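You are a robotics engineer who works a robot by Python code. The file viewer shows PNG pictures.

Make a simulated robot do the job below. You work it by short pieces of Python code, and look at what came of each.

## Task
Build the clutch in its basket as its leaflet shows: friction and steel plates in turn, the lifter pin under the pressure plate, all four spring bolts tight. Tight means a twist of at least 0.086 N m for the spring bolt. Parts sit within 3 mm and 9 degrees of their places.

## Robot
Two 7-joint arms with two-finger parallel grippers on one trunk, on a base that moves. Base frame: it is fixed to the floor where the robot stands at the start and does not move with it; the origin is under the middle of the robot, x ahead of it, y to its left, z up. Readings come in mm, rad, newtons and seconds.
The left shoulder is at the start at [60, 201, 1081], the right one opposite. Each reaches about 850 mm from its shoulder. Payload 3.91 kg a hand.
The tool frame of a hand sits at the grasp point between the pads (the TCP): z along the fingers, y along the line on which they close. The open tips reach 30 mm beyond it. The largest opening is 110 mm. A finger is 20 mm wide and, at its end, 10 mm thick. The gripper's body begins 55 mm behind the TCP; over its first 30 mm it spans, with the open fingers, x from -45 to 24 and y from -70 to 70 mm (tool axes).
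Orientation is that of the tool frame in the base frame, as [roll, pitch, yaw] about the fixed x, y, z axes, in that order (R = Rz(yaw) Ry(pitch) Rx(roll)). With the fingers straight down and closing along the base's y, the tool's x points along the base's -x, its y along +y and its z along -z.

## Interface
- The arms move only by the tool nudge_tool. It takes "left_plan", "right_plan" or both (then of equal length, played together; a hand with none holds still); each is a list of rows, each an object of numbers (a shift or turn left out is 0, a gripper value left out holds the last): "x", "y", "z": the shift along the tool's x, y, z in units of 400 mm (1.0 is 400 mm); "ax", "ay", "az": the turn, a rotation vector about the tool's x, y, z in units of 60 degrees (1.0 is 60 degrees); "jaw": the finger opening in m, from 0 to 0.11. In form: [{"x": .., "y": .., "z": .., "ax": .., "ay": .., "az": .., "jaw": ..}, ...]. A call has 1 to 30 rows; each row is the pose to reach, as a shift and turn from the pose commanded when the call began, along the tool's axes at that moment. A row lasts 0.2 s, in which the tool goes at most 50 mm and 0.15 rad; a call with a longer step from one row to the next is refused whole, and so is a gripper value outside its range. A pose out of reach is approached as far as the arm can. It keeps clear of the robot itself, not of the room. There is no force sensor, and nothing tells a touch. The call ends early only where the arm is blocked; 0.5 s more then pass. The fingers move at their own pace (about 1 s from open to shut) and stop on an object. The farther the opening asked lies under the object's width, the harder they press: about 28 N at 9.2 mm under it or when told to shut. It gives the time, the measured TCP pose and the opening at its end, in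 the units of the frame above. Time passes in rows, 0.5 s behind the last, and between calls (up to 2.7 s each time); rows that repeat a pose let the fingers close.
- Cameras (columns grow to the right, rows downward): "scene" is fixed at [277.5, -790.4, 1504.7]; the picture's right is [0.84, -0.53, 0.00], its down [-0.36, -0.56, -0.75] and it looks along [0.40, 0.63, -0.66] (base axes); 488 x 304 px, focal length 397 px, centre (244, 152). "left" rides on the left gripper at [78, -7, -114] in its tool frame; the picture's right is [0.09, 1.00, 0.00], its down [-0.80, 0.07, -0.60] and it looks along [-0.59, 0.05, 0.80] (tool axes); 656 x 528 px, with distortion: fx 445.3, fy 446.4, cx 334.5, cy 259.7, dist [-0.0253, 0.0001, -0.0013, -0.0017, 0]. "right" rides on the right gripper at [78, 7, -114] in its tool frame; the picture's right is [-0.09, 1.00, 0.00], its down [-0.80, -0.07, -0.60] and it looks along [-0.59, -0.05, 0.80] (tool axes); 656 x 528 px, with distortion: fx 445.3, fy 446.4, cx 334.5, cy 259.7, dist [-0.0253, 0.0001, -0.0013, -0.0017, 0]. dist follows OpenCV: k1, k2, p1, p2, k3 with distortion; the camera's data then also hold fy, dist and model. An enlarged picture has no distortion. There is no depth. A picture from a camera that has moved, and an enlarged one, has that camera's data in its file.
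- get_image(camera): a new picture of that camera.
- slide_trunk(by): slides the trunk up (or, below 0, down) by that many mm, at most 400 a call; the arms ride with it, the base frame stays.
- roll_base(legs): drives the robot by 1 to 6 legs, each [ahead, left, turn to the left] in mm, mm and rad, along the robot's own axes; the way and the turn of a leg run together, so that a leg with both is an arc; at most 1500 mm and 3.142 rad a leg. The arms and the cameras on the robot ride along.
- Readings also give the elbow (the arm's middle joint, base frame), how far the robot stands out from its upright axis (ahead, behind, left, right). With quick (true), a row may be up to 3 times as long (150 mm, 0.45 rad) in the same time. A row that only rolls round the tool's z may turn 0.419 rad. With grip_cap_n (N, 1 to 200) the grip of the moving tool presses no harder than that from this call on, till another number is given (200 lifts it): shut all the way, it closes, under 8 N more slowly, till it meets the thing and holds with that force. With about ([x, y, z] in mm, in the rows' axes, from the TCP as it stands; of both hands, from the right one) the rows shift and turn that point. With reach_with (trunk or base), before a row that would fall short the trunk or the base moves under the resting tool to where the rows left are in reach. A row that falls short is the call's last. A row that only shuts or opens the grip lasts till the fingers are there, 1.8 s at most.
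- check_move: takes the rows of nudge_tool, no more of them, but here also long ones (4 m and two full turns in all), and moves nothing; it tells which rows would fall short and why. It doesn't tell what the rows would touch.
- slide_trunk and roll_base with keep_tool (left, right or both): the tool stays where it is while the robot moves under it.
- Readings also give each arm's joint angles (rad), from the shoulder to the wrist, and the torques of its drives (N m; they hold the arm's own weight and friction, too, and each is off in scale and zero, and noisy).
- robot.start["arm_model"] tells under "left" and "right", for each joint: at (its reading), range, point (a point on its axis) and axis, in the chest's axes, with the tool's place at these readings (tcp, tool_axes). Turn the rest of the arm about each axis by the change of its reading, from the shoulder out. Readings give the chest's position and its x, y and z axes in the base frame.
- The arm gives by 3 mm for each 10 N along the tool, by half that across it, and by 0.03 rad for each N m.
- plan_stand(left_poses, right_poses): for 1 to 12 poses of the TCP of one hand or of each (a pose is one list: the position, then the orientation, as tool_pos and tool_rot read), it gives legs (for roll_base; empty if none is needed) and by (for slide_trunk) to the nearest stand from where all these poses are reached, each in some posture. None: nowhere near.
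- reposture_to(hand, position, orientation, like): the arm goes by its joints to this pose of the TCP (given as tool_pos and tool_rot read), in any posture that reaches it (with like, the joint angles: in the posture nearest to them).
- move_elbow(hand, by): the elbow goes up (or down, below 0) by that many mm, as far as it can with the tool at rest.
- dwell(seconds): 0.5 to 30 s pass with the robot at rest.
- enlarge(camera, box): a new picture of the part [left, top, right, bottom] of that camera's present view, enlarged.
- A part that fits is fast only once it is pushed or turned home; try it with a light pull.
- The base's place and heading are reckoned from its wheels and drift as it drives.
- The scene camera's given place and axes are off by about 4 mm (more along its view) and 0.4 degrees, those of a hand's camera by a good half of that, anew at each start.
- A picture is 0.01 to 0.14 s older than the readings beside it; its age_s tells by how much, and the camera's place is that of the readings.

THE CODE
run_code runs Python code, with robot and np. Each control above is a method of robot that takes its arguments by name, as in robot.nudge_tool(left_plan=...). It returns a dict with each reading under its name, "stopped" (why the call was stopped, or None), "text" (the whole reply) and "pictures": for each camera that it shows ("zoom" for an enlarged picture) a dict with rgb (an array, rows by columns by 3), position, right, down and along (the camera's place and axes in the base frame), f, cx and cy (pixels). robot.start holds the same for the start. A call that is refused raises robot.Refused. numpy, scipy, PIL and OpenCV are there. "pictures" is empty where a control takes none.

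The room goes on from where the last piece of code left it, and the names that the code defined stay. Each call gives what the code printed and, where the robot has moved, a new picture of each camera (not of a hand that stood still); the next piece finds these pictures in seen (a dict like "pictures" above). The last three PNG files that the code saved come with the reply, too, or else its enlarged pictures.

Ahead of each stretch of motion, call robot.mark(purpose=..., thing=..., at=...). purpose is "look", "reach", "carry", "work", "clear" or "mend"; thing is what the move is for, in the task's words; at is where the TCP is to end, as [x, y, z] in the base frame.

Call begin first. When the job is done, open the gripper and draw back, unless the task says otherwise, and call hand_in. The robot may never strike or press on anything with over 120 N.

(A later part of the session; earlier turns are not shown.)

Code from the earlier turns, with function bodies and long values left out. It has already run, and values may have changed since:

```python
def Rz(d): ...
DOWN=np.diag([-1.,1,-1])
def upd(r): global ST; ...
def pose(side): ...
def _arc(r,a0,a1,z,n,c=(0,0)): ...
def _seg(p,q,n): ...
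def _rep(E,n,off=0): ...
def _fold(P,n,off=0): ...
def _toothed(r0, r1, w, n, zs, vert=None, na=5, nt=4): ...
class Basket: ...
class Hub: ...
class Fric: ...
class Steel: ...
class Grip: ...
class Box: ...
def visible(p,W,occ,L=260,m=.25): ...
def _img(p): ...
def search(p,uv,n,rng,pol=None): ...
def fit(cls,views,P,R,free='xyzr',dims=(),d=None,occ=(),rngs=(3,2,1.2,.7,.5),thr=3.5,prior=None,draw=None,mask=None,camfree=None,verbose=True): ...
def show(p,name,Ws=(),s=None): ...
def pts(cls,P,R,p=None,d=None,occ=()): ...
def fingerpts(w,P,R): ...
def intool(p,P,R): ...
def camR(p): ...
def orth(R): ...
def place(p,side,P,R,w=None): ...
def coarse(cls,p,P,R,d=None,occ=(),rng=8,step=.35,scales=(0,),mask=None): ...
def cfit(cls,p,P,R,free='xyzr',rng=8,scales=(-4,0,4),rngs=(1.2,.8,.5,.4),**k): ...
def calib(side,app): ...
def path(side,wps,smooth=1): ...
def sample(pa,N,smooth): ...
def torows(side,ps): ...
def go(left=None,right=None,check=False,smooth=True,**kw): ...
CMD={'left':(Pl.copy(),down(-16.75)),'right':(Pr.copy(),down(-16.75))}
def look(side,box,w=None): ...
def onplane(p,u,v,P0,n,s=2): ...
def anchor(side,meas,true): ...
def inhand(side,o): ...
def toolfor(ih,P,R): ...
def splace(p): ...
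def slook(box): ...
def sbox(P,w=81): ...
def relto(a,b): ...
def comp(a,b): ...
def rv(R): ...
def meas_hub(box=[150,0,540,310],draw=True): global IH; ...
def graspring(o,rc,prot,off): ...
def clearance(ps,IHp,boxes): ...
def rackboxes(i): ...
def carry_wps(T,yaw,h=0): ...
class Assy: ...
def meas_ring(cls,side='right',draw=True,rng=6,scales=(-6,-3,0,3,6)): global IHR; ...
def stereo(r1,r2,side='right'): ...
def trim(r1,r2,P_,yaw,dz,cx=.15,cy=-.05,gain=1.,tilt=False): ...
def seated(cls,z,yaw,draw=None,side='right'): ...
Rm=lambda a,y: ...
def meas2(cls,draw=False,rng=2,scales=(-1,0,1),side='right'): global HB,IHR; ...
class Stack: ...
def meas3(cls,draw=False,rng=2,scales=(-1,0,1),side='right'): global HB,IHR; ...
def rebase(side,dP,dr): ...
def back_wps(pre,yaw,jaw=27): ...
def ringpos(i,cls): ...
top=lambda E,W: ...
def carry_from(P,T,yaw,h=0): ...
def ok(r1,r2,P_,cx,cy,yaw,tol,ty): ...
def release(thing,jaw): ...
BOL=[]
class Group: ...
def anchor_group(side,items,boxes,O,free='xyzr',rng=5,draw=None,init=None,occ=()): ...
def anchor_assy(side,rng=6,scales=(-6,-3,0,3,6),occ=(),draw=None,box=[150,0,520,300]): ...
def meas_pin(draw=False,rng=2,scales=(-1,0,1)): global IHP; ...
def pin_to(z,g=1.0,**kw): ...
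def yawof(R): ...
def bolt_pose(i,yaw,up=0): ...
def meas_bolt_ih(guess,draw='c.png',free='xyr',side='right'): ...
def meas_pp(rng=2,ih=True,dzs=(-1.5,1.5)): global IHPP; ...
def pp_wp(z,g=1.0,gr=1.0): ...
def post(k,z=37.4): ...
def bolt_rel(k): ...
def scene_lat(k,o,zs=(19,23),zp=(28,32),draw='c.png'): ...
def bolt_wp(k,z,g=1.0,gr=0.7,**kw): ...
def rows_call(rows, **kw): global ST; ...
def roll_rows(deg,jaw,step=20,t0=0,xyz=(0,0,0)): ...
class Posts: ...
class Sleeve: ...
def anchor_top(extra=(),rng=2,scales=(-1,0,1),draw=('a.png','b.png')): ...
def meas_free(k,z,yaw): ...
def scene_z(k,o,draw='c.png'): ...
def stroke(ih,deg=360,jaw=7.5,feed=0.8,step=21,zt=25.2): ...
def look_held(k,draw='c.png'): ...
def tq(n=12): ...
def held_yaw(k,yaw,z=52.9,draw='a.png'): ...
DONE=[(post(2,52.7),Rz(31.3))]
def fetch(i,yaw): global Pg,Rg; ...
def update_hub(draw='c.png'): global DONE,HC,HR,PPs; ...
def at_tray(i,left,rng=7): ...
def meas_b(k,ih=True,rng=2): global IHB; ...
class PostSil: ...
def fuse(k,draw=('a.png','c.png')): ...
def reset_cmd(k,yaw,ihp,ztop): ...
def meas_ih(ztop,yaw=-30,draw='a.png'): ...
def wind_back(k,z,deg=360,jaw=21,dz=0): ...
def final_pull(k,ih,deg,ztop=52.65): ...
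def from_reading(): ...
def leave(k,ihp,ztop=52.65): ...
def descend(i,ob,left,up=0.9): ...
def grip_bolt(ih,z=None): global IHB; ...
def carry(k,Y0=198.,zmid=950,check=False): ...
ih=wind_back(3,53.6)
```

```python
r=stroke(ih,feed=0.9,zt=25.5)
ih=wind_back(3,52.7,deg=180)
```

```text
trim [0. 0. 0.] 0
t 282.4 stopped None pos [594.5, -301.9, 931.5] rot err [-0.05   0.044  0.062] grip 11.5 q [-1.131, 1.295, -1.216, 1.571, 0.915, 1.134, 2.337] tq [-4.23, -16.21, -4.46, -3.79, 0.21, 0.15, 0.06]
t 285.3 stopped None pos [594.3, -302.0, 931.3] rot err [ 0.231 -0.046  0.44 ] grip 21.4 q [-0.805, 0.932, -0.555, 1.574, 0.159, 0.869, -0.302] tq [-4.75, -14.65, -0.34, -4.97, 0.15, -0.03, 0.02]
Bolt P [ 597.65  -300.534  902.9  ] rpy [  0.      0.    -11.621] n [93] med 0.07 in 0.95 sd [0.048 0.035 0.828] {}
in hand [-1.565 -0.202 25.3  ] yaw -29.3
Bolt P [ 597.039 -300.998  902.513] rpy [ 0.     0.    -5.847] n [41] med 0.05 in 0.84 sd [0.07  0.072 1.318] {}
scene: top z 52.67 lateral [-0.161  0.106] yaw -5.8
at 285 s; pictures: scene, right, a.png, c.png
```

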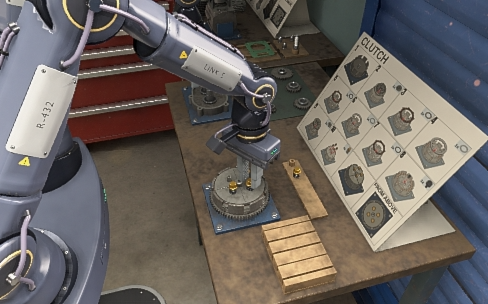

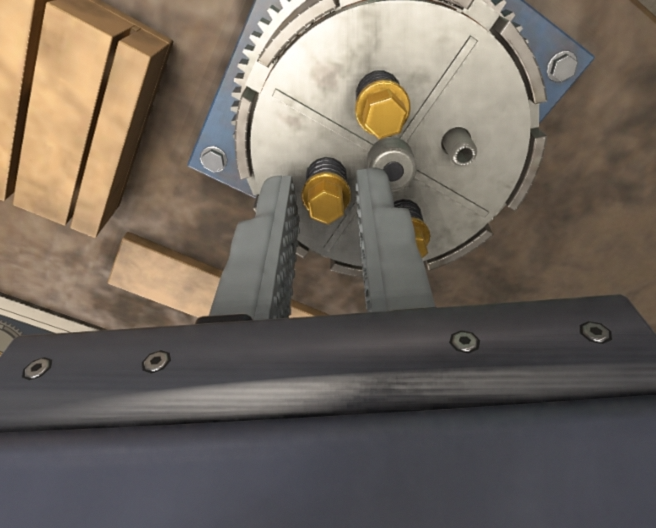

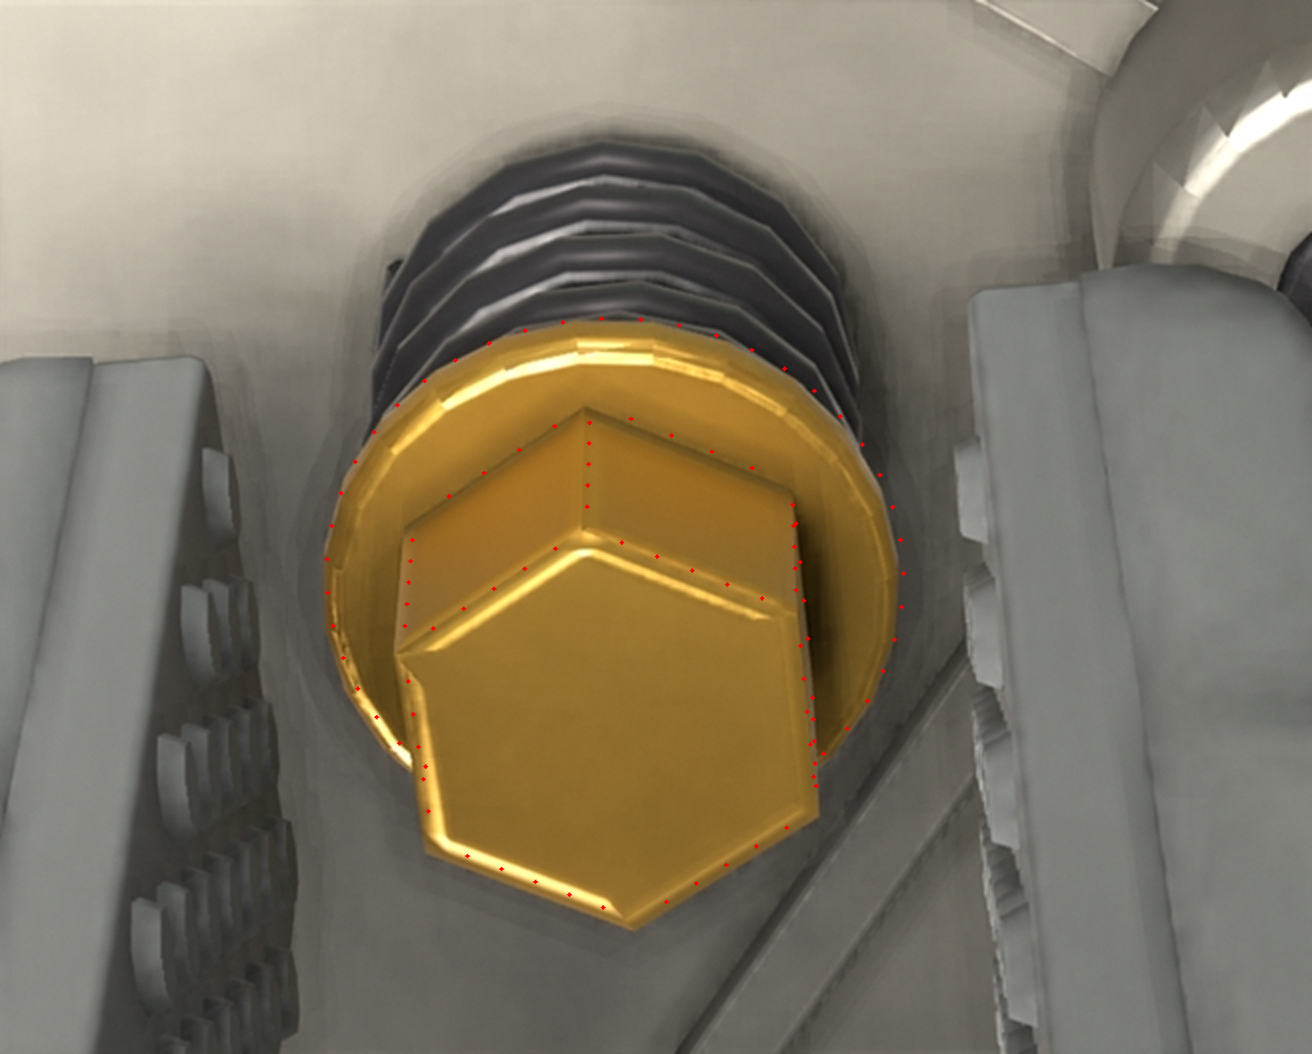

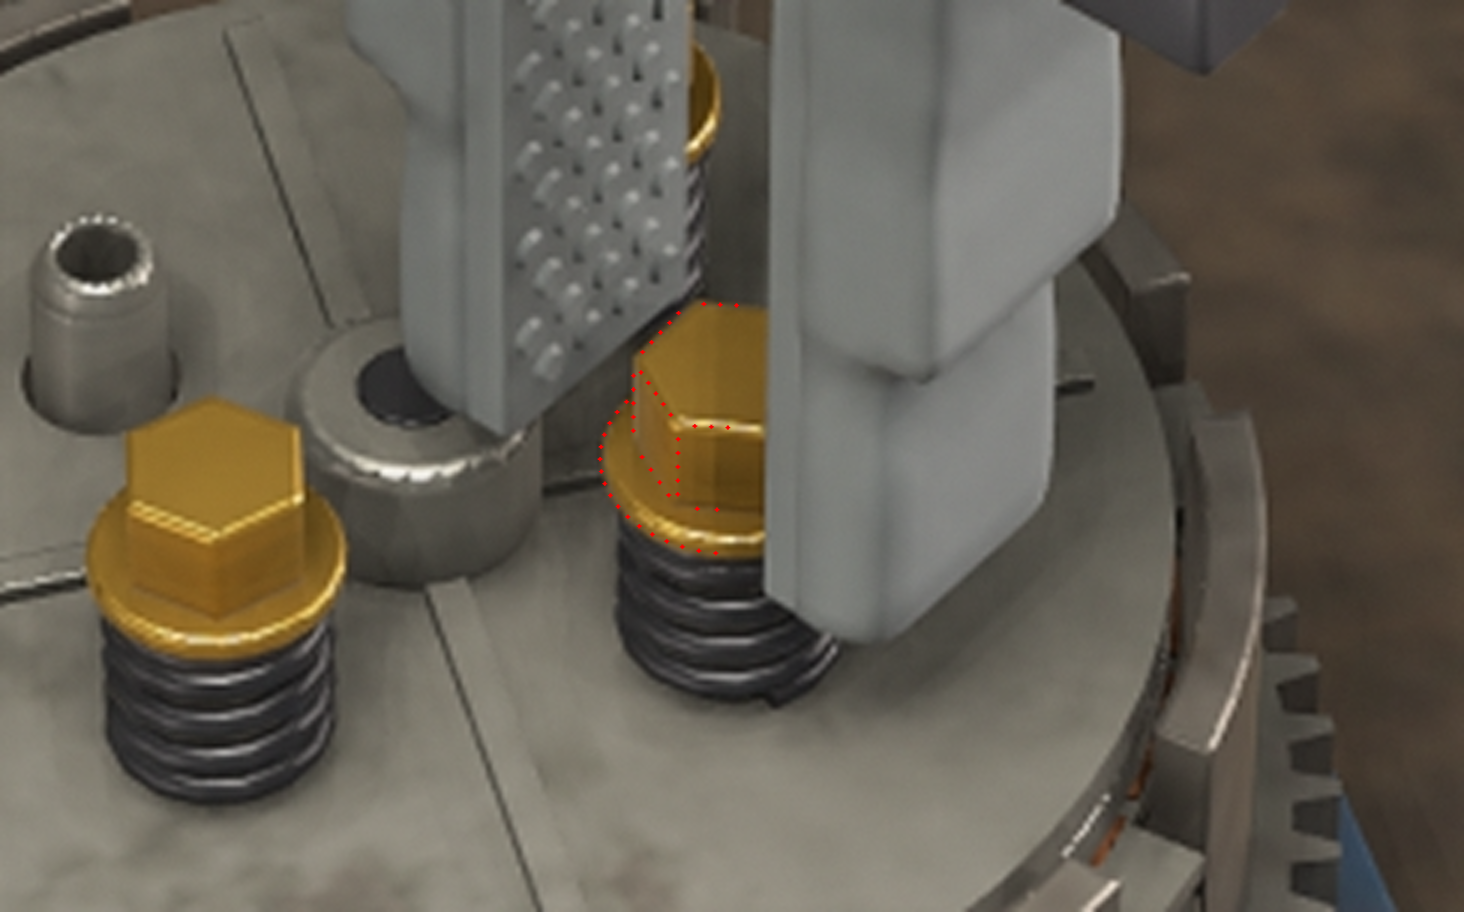

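```python
ih=final_pull(3,ih,40)
```

```text
PP P [ 584.883 -278.859  876.563] rpy [ -0.162  -0.058 -17.461] n [120] med 0.04 in 0.90 sd [0.03  0.035 0.101 0.11  0.106 0.159] {}
Posts P [ 585.234 -278.114  850.263] rpy [ -0.161  -0.059 -18.005] n [20] med 0.09 in 0.81 sd [0.683 0.363 1.467] {}
PP rel posts [-0.076 -0.891 26.298] 0.5439201558565
anchor right [ 0.068 -0.159 -0.335] [0.171 0.008 0.65 ]
in hand by the plate [-1.527 -0.12  25.016]
trim [0. 0. 0.]
t 287.8 stopped None pos [594.4, -301.9, 931.6] rot err [-0.033 -0.064  0.016] grip 10.9 q [-0.909, 0.995, -0.73, 1.573, 0.353, 0.899, 0.253] tq [-4.89, -13.38, -1.45, -4.36, 0.35, 0.12, 0.22]
Bolt P [ 597.356 -301.751  902.016] rpy [  0.105   0.136 -49.265] n [33] med 0.04 in 1.00 sd [0.056 0.079 0.956] {}
in hand [-1.756 -0.052 25.649] yaw -27.6
at 288 s; pictures: scene, right, b.png
```

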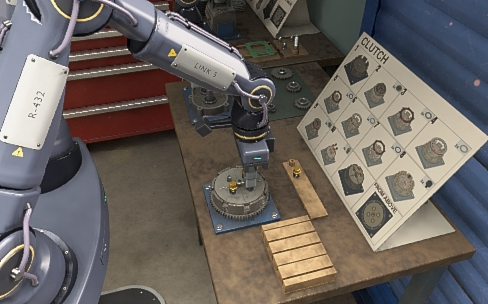

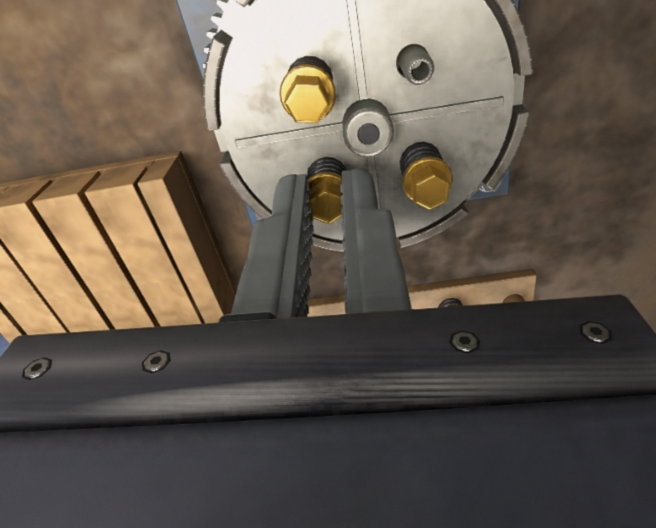

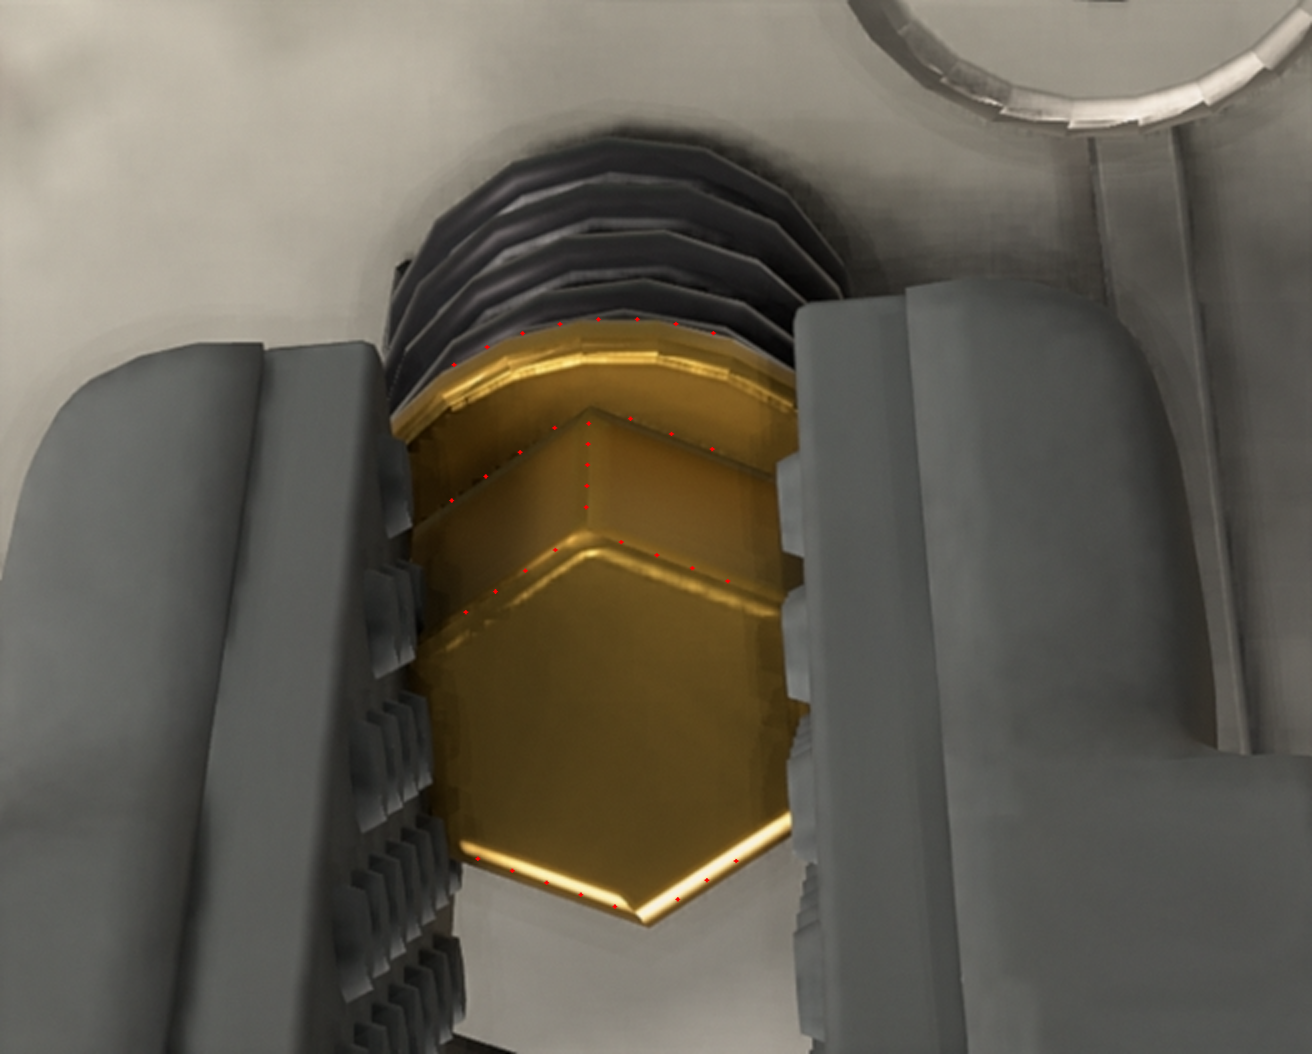

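```python
DONE.append((post(3,52.65),Rz(-50)))
leave(3,np.array([-1.5,-0.1,25.2]))
print(CMD['right'][0],yawof(CMD['right'][1]@DOWN.T), yawof(BOL[0][1])+30)
fetch(0,yawof(BOL[0][1])+30)
```

```text
[ 595.743 -300.619  927.85 ] -21.63446542584047 19.05084383422023
right rows 12 t 290.9 cmd [ 739.675 -284.676  894.428] read-cmd [-2.675 -2.824  3.372] [ 0.012  0.246 -0.453] grip 21.9 q [-0.586, 1.346, -0.51, 0.78, 0.19, 1.211, -0.274] tq [-6.97, -21.24, -0.76, -5.92, 0.14, -0.03, 0.05]
at 291 s; pictures: scene, right
```

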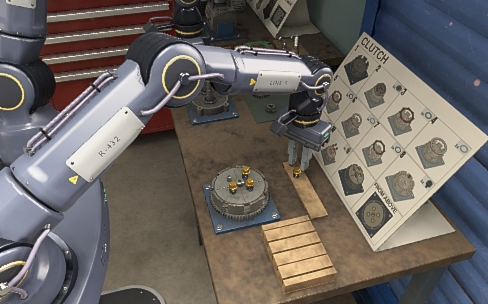

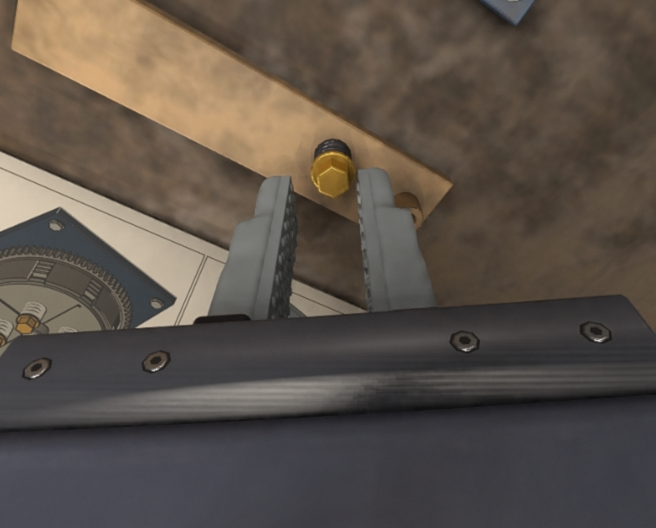

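```python
update_hub()
p=look('right',[280,120,390,230])
P,R=CMD['right']
g=BOL[0][0].copy()
o=cfit(Bolt,p,g,BOL[0][1],'xyr',rng=7,scales=(0,),rngs=(.8,.5,.4,.3),draw=['a.png'])
print(o[0]-BOL[0][0],inhand('right',o)[0],yawof(o[1]))
o2=fit(Bolt,[p],o[0],o[1],'xyzr',rngs=(.5,.4,.3))
print(o2[0]-BOL[0][0],inhand('right',o2)[0])
ps=slook(sbox(BOL[0][0]+[0,0,15],w=60))
show(ps,'b.png',[])
```

```text
PP P [ 584.496 -279.208  876.3  ] rpy [ -0.108   0.036 -16.975] n [124] med 0.03 in 0.95 sd [0.03  0.034 0.047 0.058 0.245] {}
Posts P [ 585.158 -278.07   850.   ] rpy [  0.      0.    -17.442] n [20] med 0.02 in 1.00 sd [0.528 0.284 1.141] {}
hub [-0.017  0.118  0.   ] -0.7223676331592976 sh [0.14  0.112 0.   ]
Bolt P [ 740.8   -281.931  849.768] rpy [  0.      0.    -10.043] n [94] med 0.07 in 0.94 sd [0.043 0.034 0.608] {}
[0.32  2.626 0.639] [-1.959  2.228 44.661] -10.043276900162947
Bolt P [ 740.175 -282.119  851.366] rpy [  0.      0.    -10.318] n [95] med 0.05 in 0.94 sd [0.23  0.069 0.495 0.53 ] {}
[-0.305  2.437  2.238] [-1.307  2.254 43.062]
at 291 s; pictures: c.png, a.png, b.png
```

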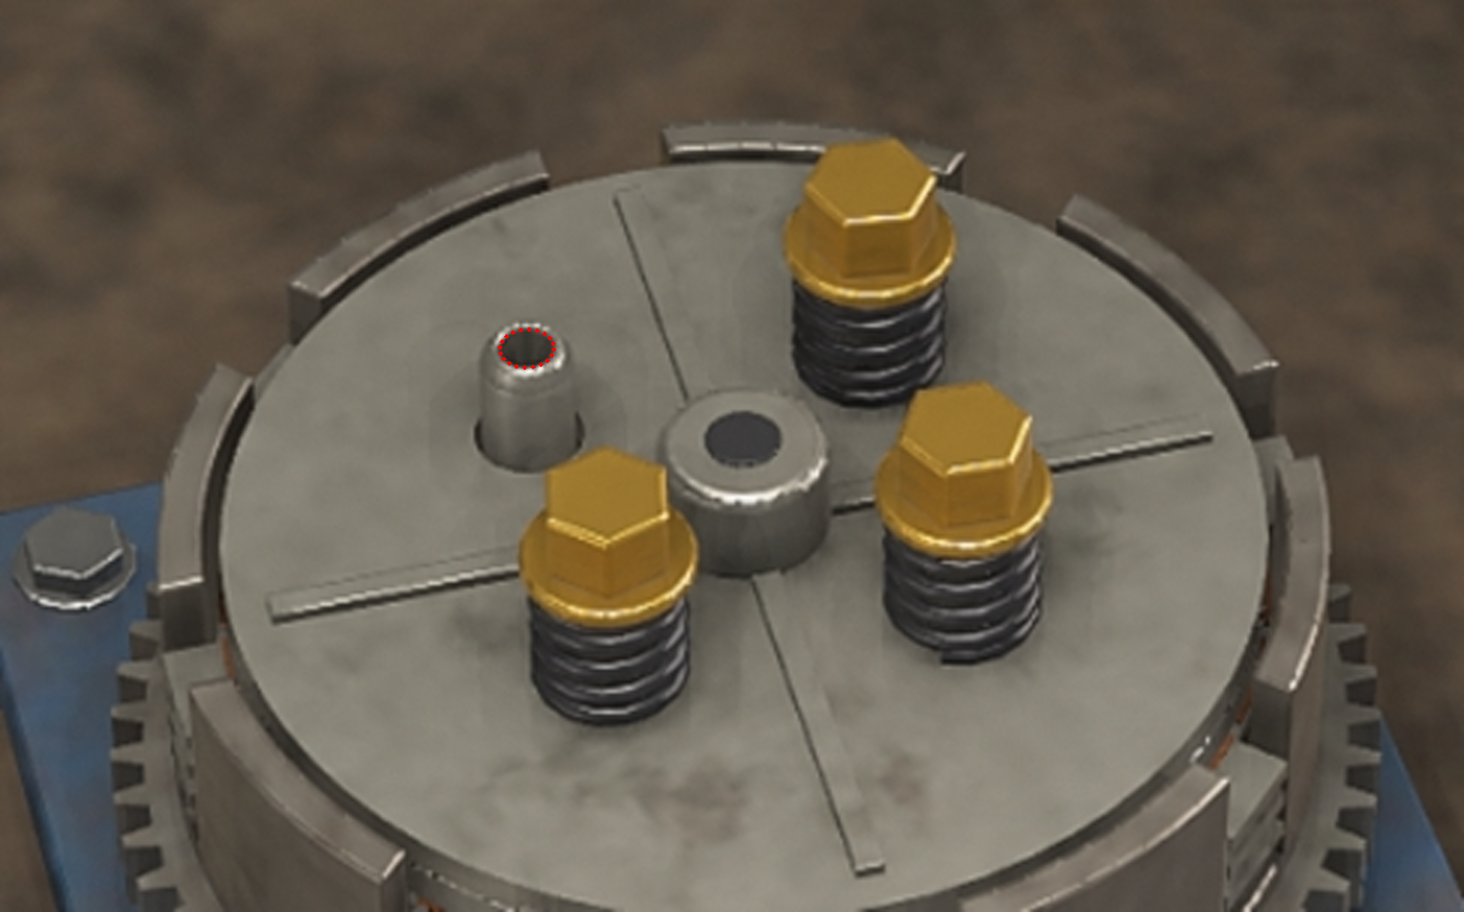

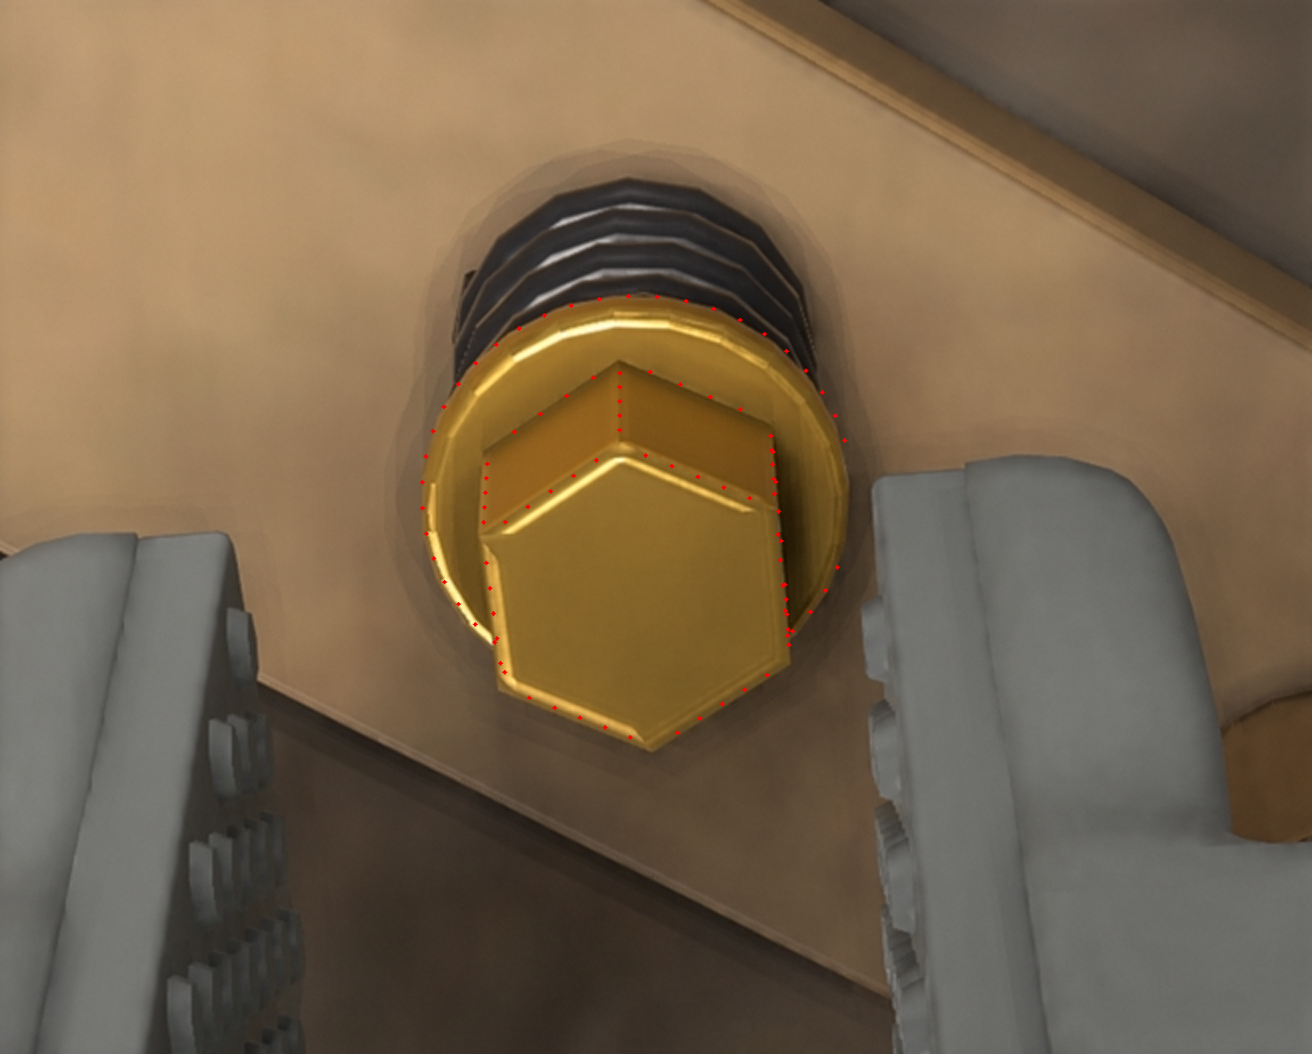

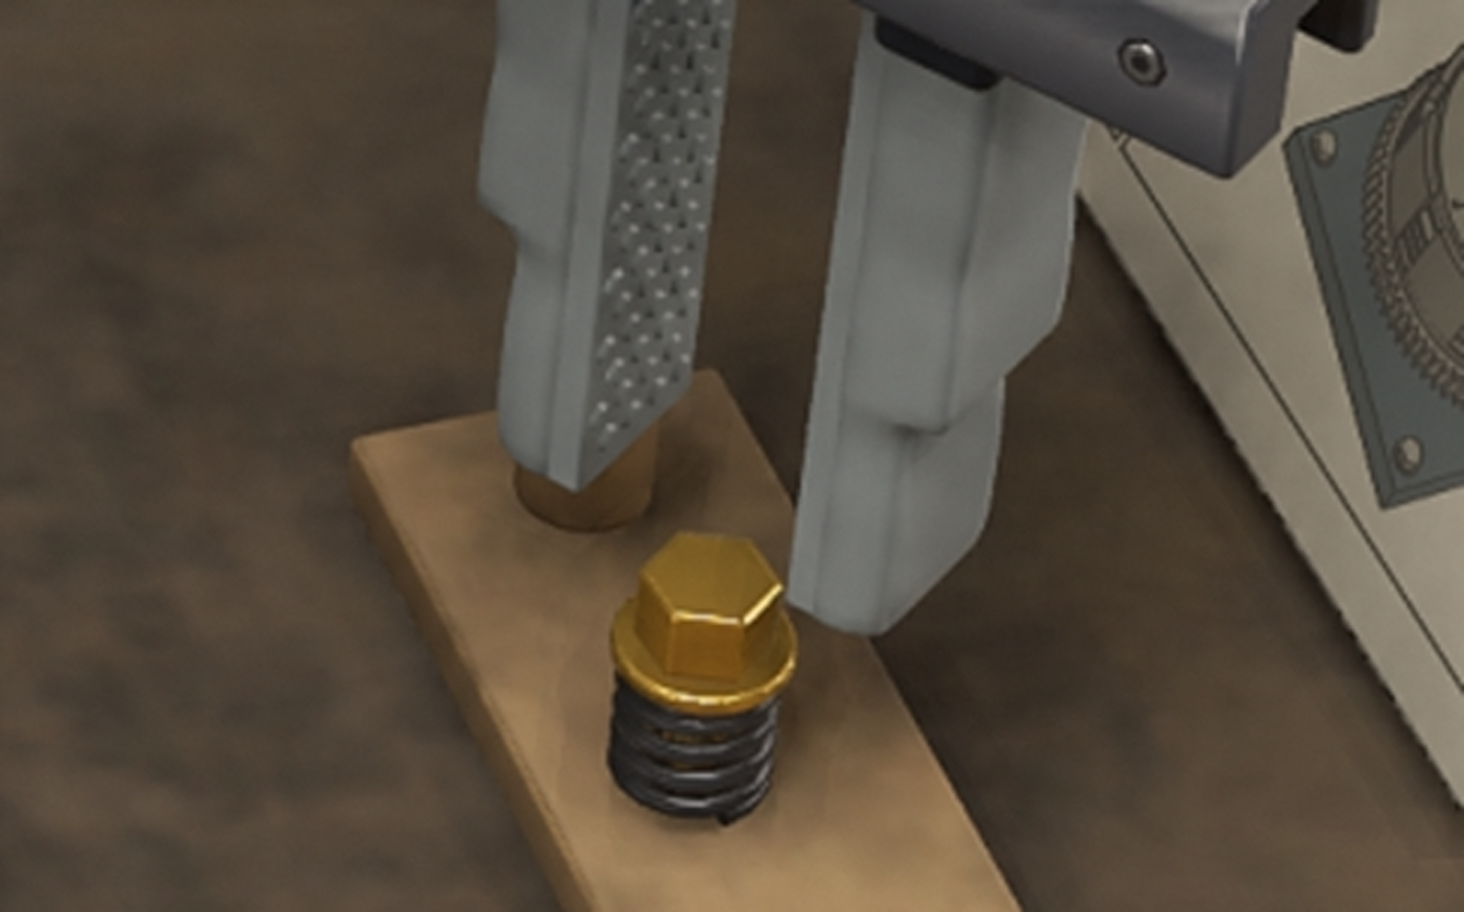

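```python
rebase('right',BOL[0][0]-o[0],[0,0,0])
ob=(BOL[0][0],o[1])
print(inhand('right',ob)[0])
ih=descend(0,ob,[0])
ps=slook(sbox(BOL[0][0]+[0,0,5],w=48));show(ps,'b.png',[])
```

```text
[-1.959  2.228 44.661]
right rows 5 t 292.4 cmd [ 739.677 -284.688  875.328] read-cmd [-0.977  1.288  3.372] [-0.394 -0.02  -0.385] grip 21.0 q [-0.583, 1.377, -0.504, 0.78, 0.187, 1.175, -0.281] tq [-6.94, -20.63, -0.55, -5.91, 0.06, -0.04, 0.08]
Bolt P [ 740.465 -285.473  849.065] rpy [ 0.     0.    -9.721] n [98] med 0.07 in 0.92 sd [0.046 0.035 0.625] {}
in hand [-0.473 -1.006 26.263] [  0.      0.    -29.678] by reading 26.00000000000002
at 292 s; pictures: scene, right, c.png, b.png
```

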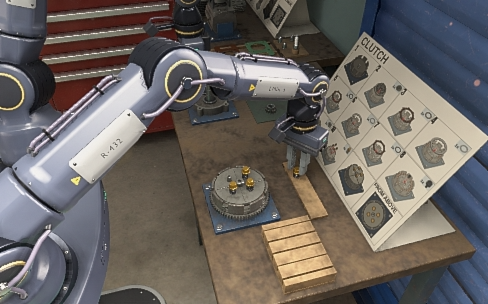

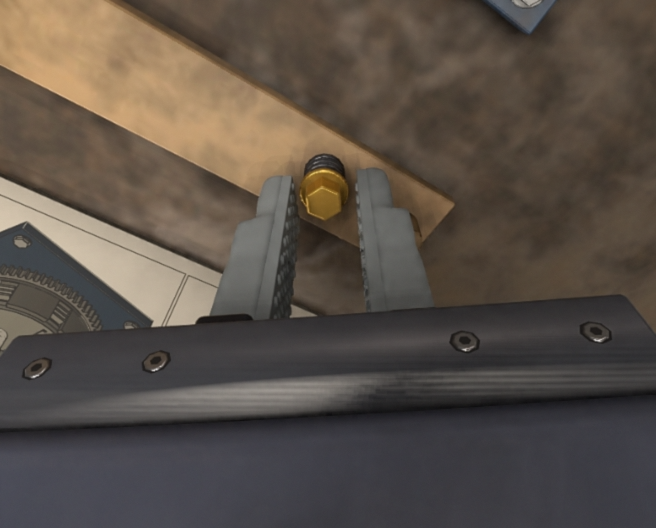

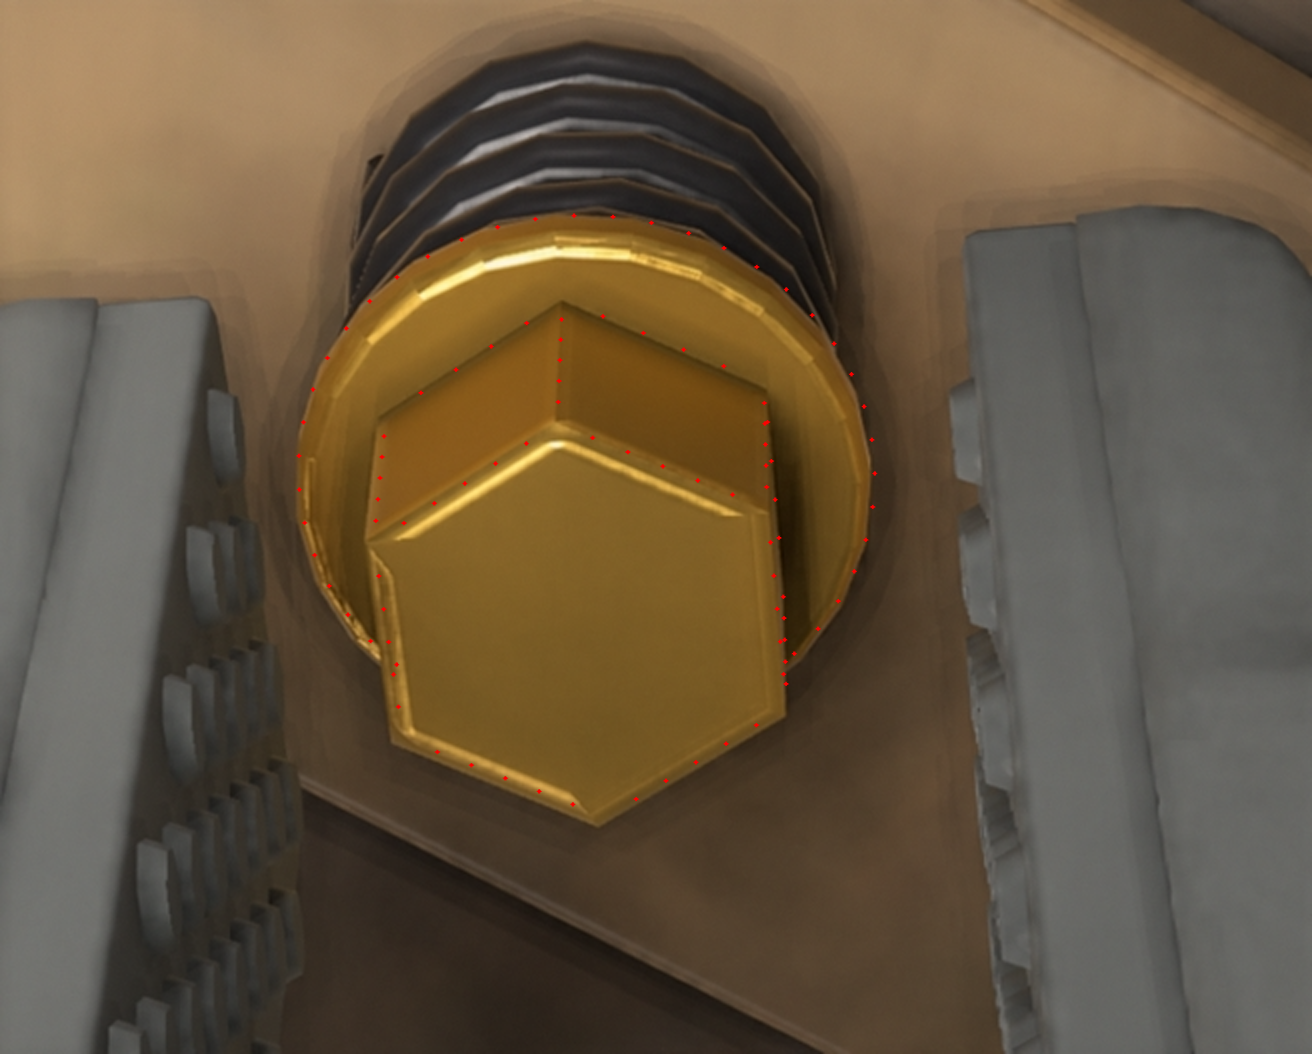

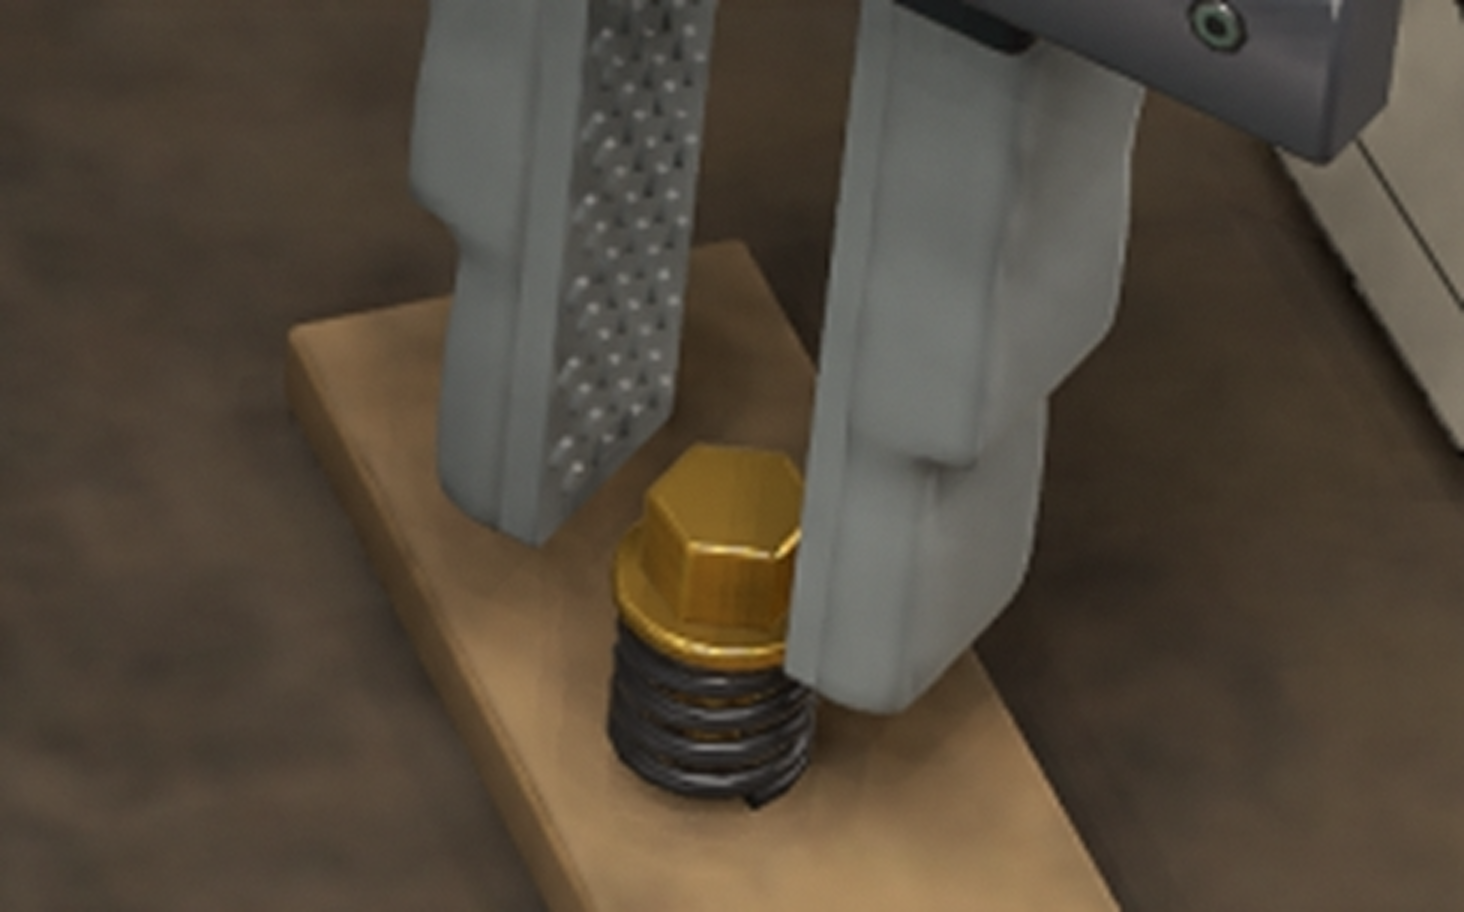

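```python
grip_bolt(ih,26.1)
print(post(1,0),[post(k,0) for k in range(4)])
carry(1,196,zmid=965,check=True)
ps=slook(sbox(BOL[0][0]+[0,0,5],w=48));show(ps,'b.png',[])
```

```text
t 293.4 stopped None pos [738.6, -284.0, 878.8] rot err [-0.248 -0.089 -0.385] grip 11.2 q [-0.581, 1.377, -0.503, 0.777, 0.187, 1.176, -0.283] tq [-6.57, -21.3, -0.62, -6.26, 0.03, 0.05, 0.02]
Bolt P [ 739.885 -285.317  849.228] rpy [  0.      0.    -10.043] n [33] med 0.05 in 0.97 sd [0.055 0.075] {}
bolt in hand [ 0.019 -0.063 26.1  ] [  0.   0. -30.]
[ 572.966 -255.088  850.   ] [array([ 608.112, -266.13 ,  850.   ]), array([ 572.966, -255.088,  850.   ]), array([ 561.923, -290.234,  850.   ]), array([ 597.069, -301.277,  850.   ])]
23
[[ 741. -285.  885.   -0.]
 [ 741. -285.  893.   -4.]
 [ 740. -285.  906.  -13.]
 [ 736. -284.  916.  -21.]
 [ 730. -283.  926.  -29.]
 [ 723. -282.  938.  -38.]
 [ 714. -280.  951.  -46.]
 [ 704. -279.  961.  -54.]
 [ 694. -277.  965.  -63.]
 [ 683. -275.  967.  -71.]
 [ 672. -273.  968.  -80.]
 [ 660. -271.  969.  -88.]
 [ 648. -269.  970.  -96.]
 [ 637. -267.  970. -105.]
 [ 626. -265.  970. -113.]
 [ 615. -263.  969. -122.]
 [ 603. -261.  968. -130.]
 [ 593. -259.  967. -138.]
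 [ 584. -257.  966. -147.]
 [ 579. -256.  964. -155.]
 [ 575. -256.  959. -163.]
 [ 573. -255.  952. -172.]
 [ 572. -255.  948. -176.]]
at 293 s; pictures: scene, right, c.png, b.png
```

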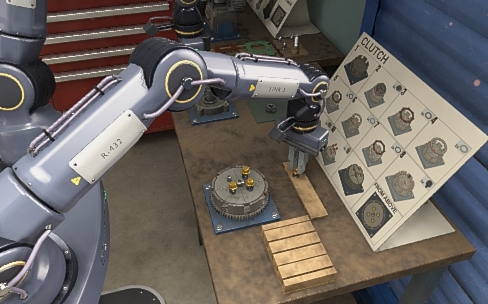

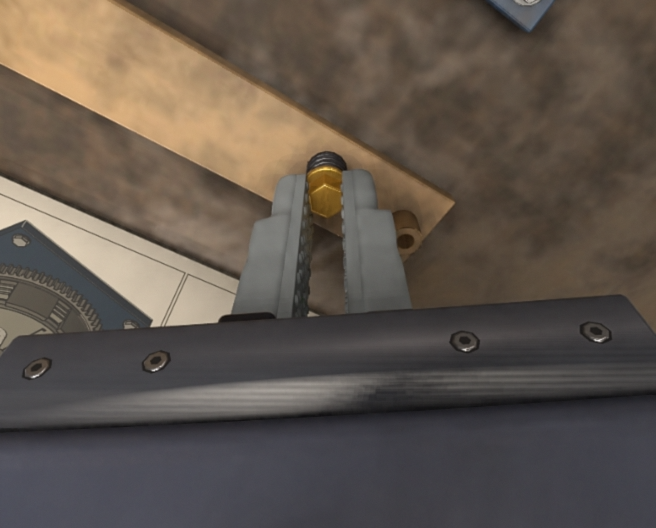

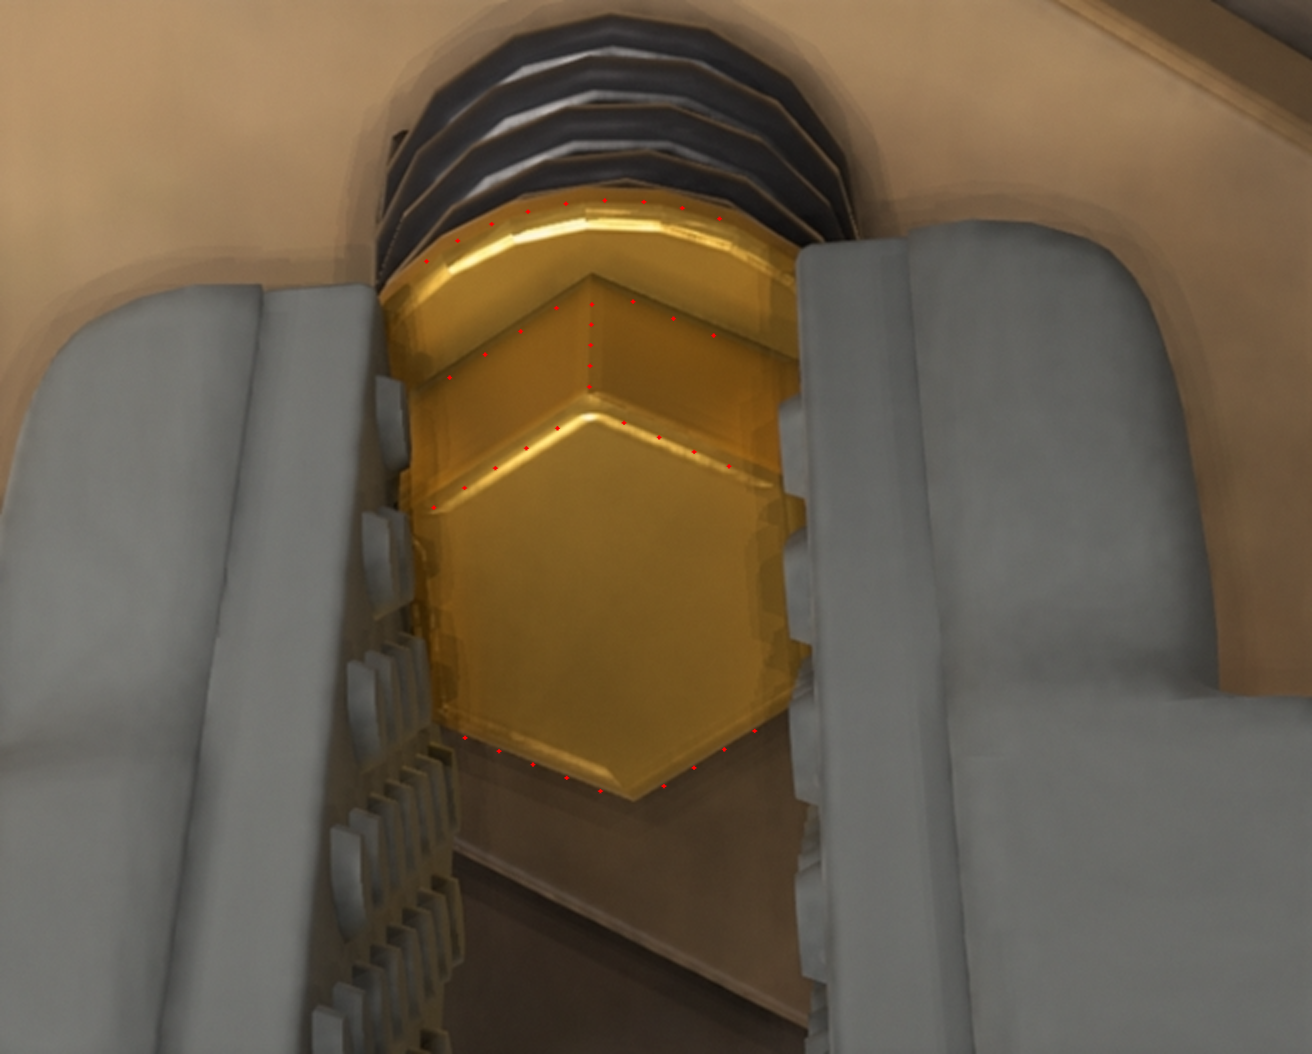

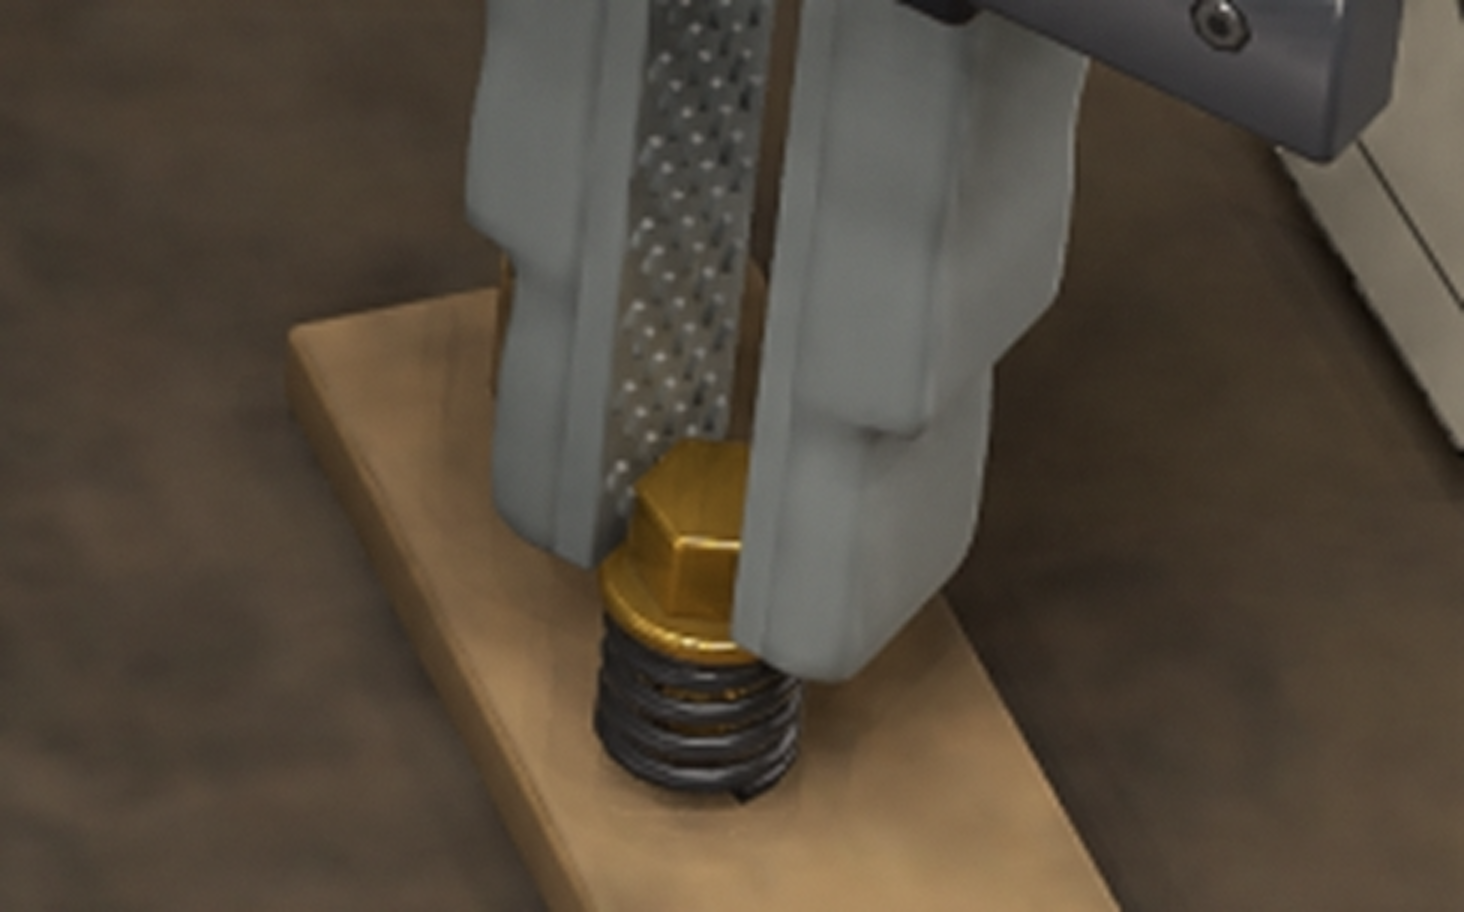

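```python
IHB=meas_bolt_ih((np.array([0.55,-0.06,26.1]),DOWN.T@Rz(-30)),free='xy')
carry(1,198,zmid=963)
e=meas_b(1,rng=4)
```

```text
Bolt P [ 739.864 -285.34   849.228] rpy [  0.      0.    -10.043] n [34] med 0.06 in 0.83 sd [0.056 0.077] {}
bolt in hand [ 0.047 -0.077 26.1  ] [  0.   0. -30.]
t 298.6 stopped None pos [570.8, -254.8, 951.8] rot err [ 0.02  -0.174 -0.353] grip 11.2 q [-0.503, 0.815, 0.087, 1.623, -0.445, 0.946, -2.866] tq [-4.43, -15.16, 2.7, -4.77, 0.15, -0.08, 0.02]
{"right joints allow a turn about the tool's z of": [6.283, -0.524]}
Bolt P [ 573.313 -254.95   922.   ] rpy [  0.   0. 168.] n [40] med 0.05 in 1.00 sd [0.067 0.066] {}
bolt in hand [ 0.42  -0.101 26.1  ] [  0.  -0. -30.]
PP P [ 584.292 -280.708  876.276] rpy [ -0.113   0.159 -17.383] n [109] med 0.04 in 0.87 sd [0.036 0.035 0.117 0.115 0.128 0.282] {}
Posts P [ 584.207 -280.735  849.976] rpy [ -0.113   0.159 -17.383] n [0] med 0.00 in 1.00 sd [0.991 0.991 1.29 ] {}
PP rel posts [-0.  -0.  26.3] 0.0
anchor right [0.519 2.461 0.014] [ 0.06  -0.186 -0.059]
bolt: top z 72.02, offset at the post (hand yaw axes) [-1.789 -2.206] tilt [ 0.06  -0.186]
at 299 s; pictures: scene, right, c.png, a.png
```

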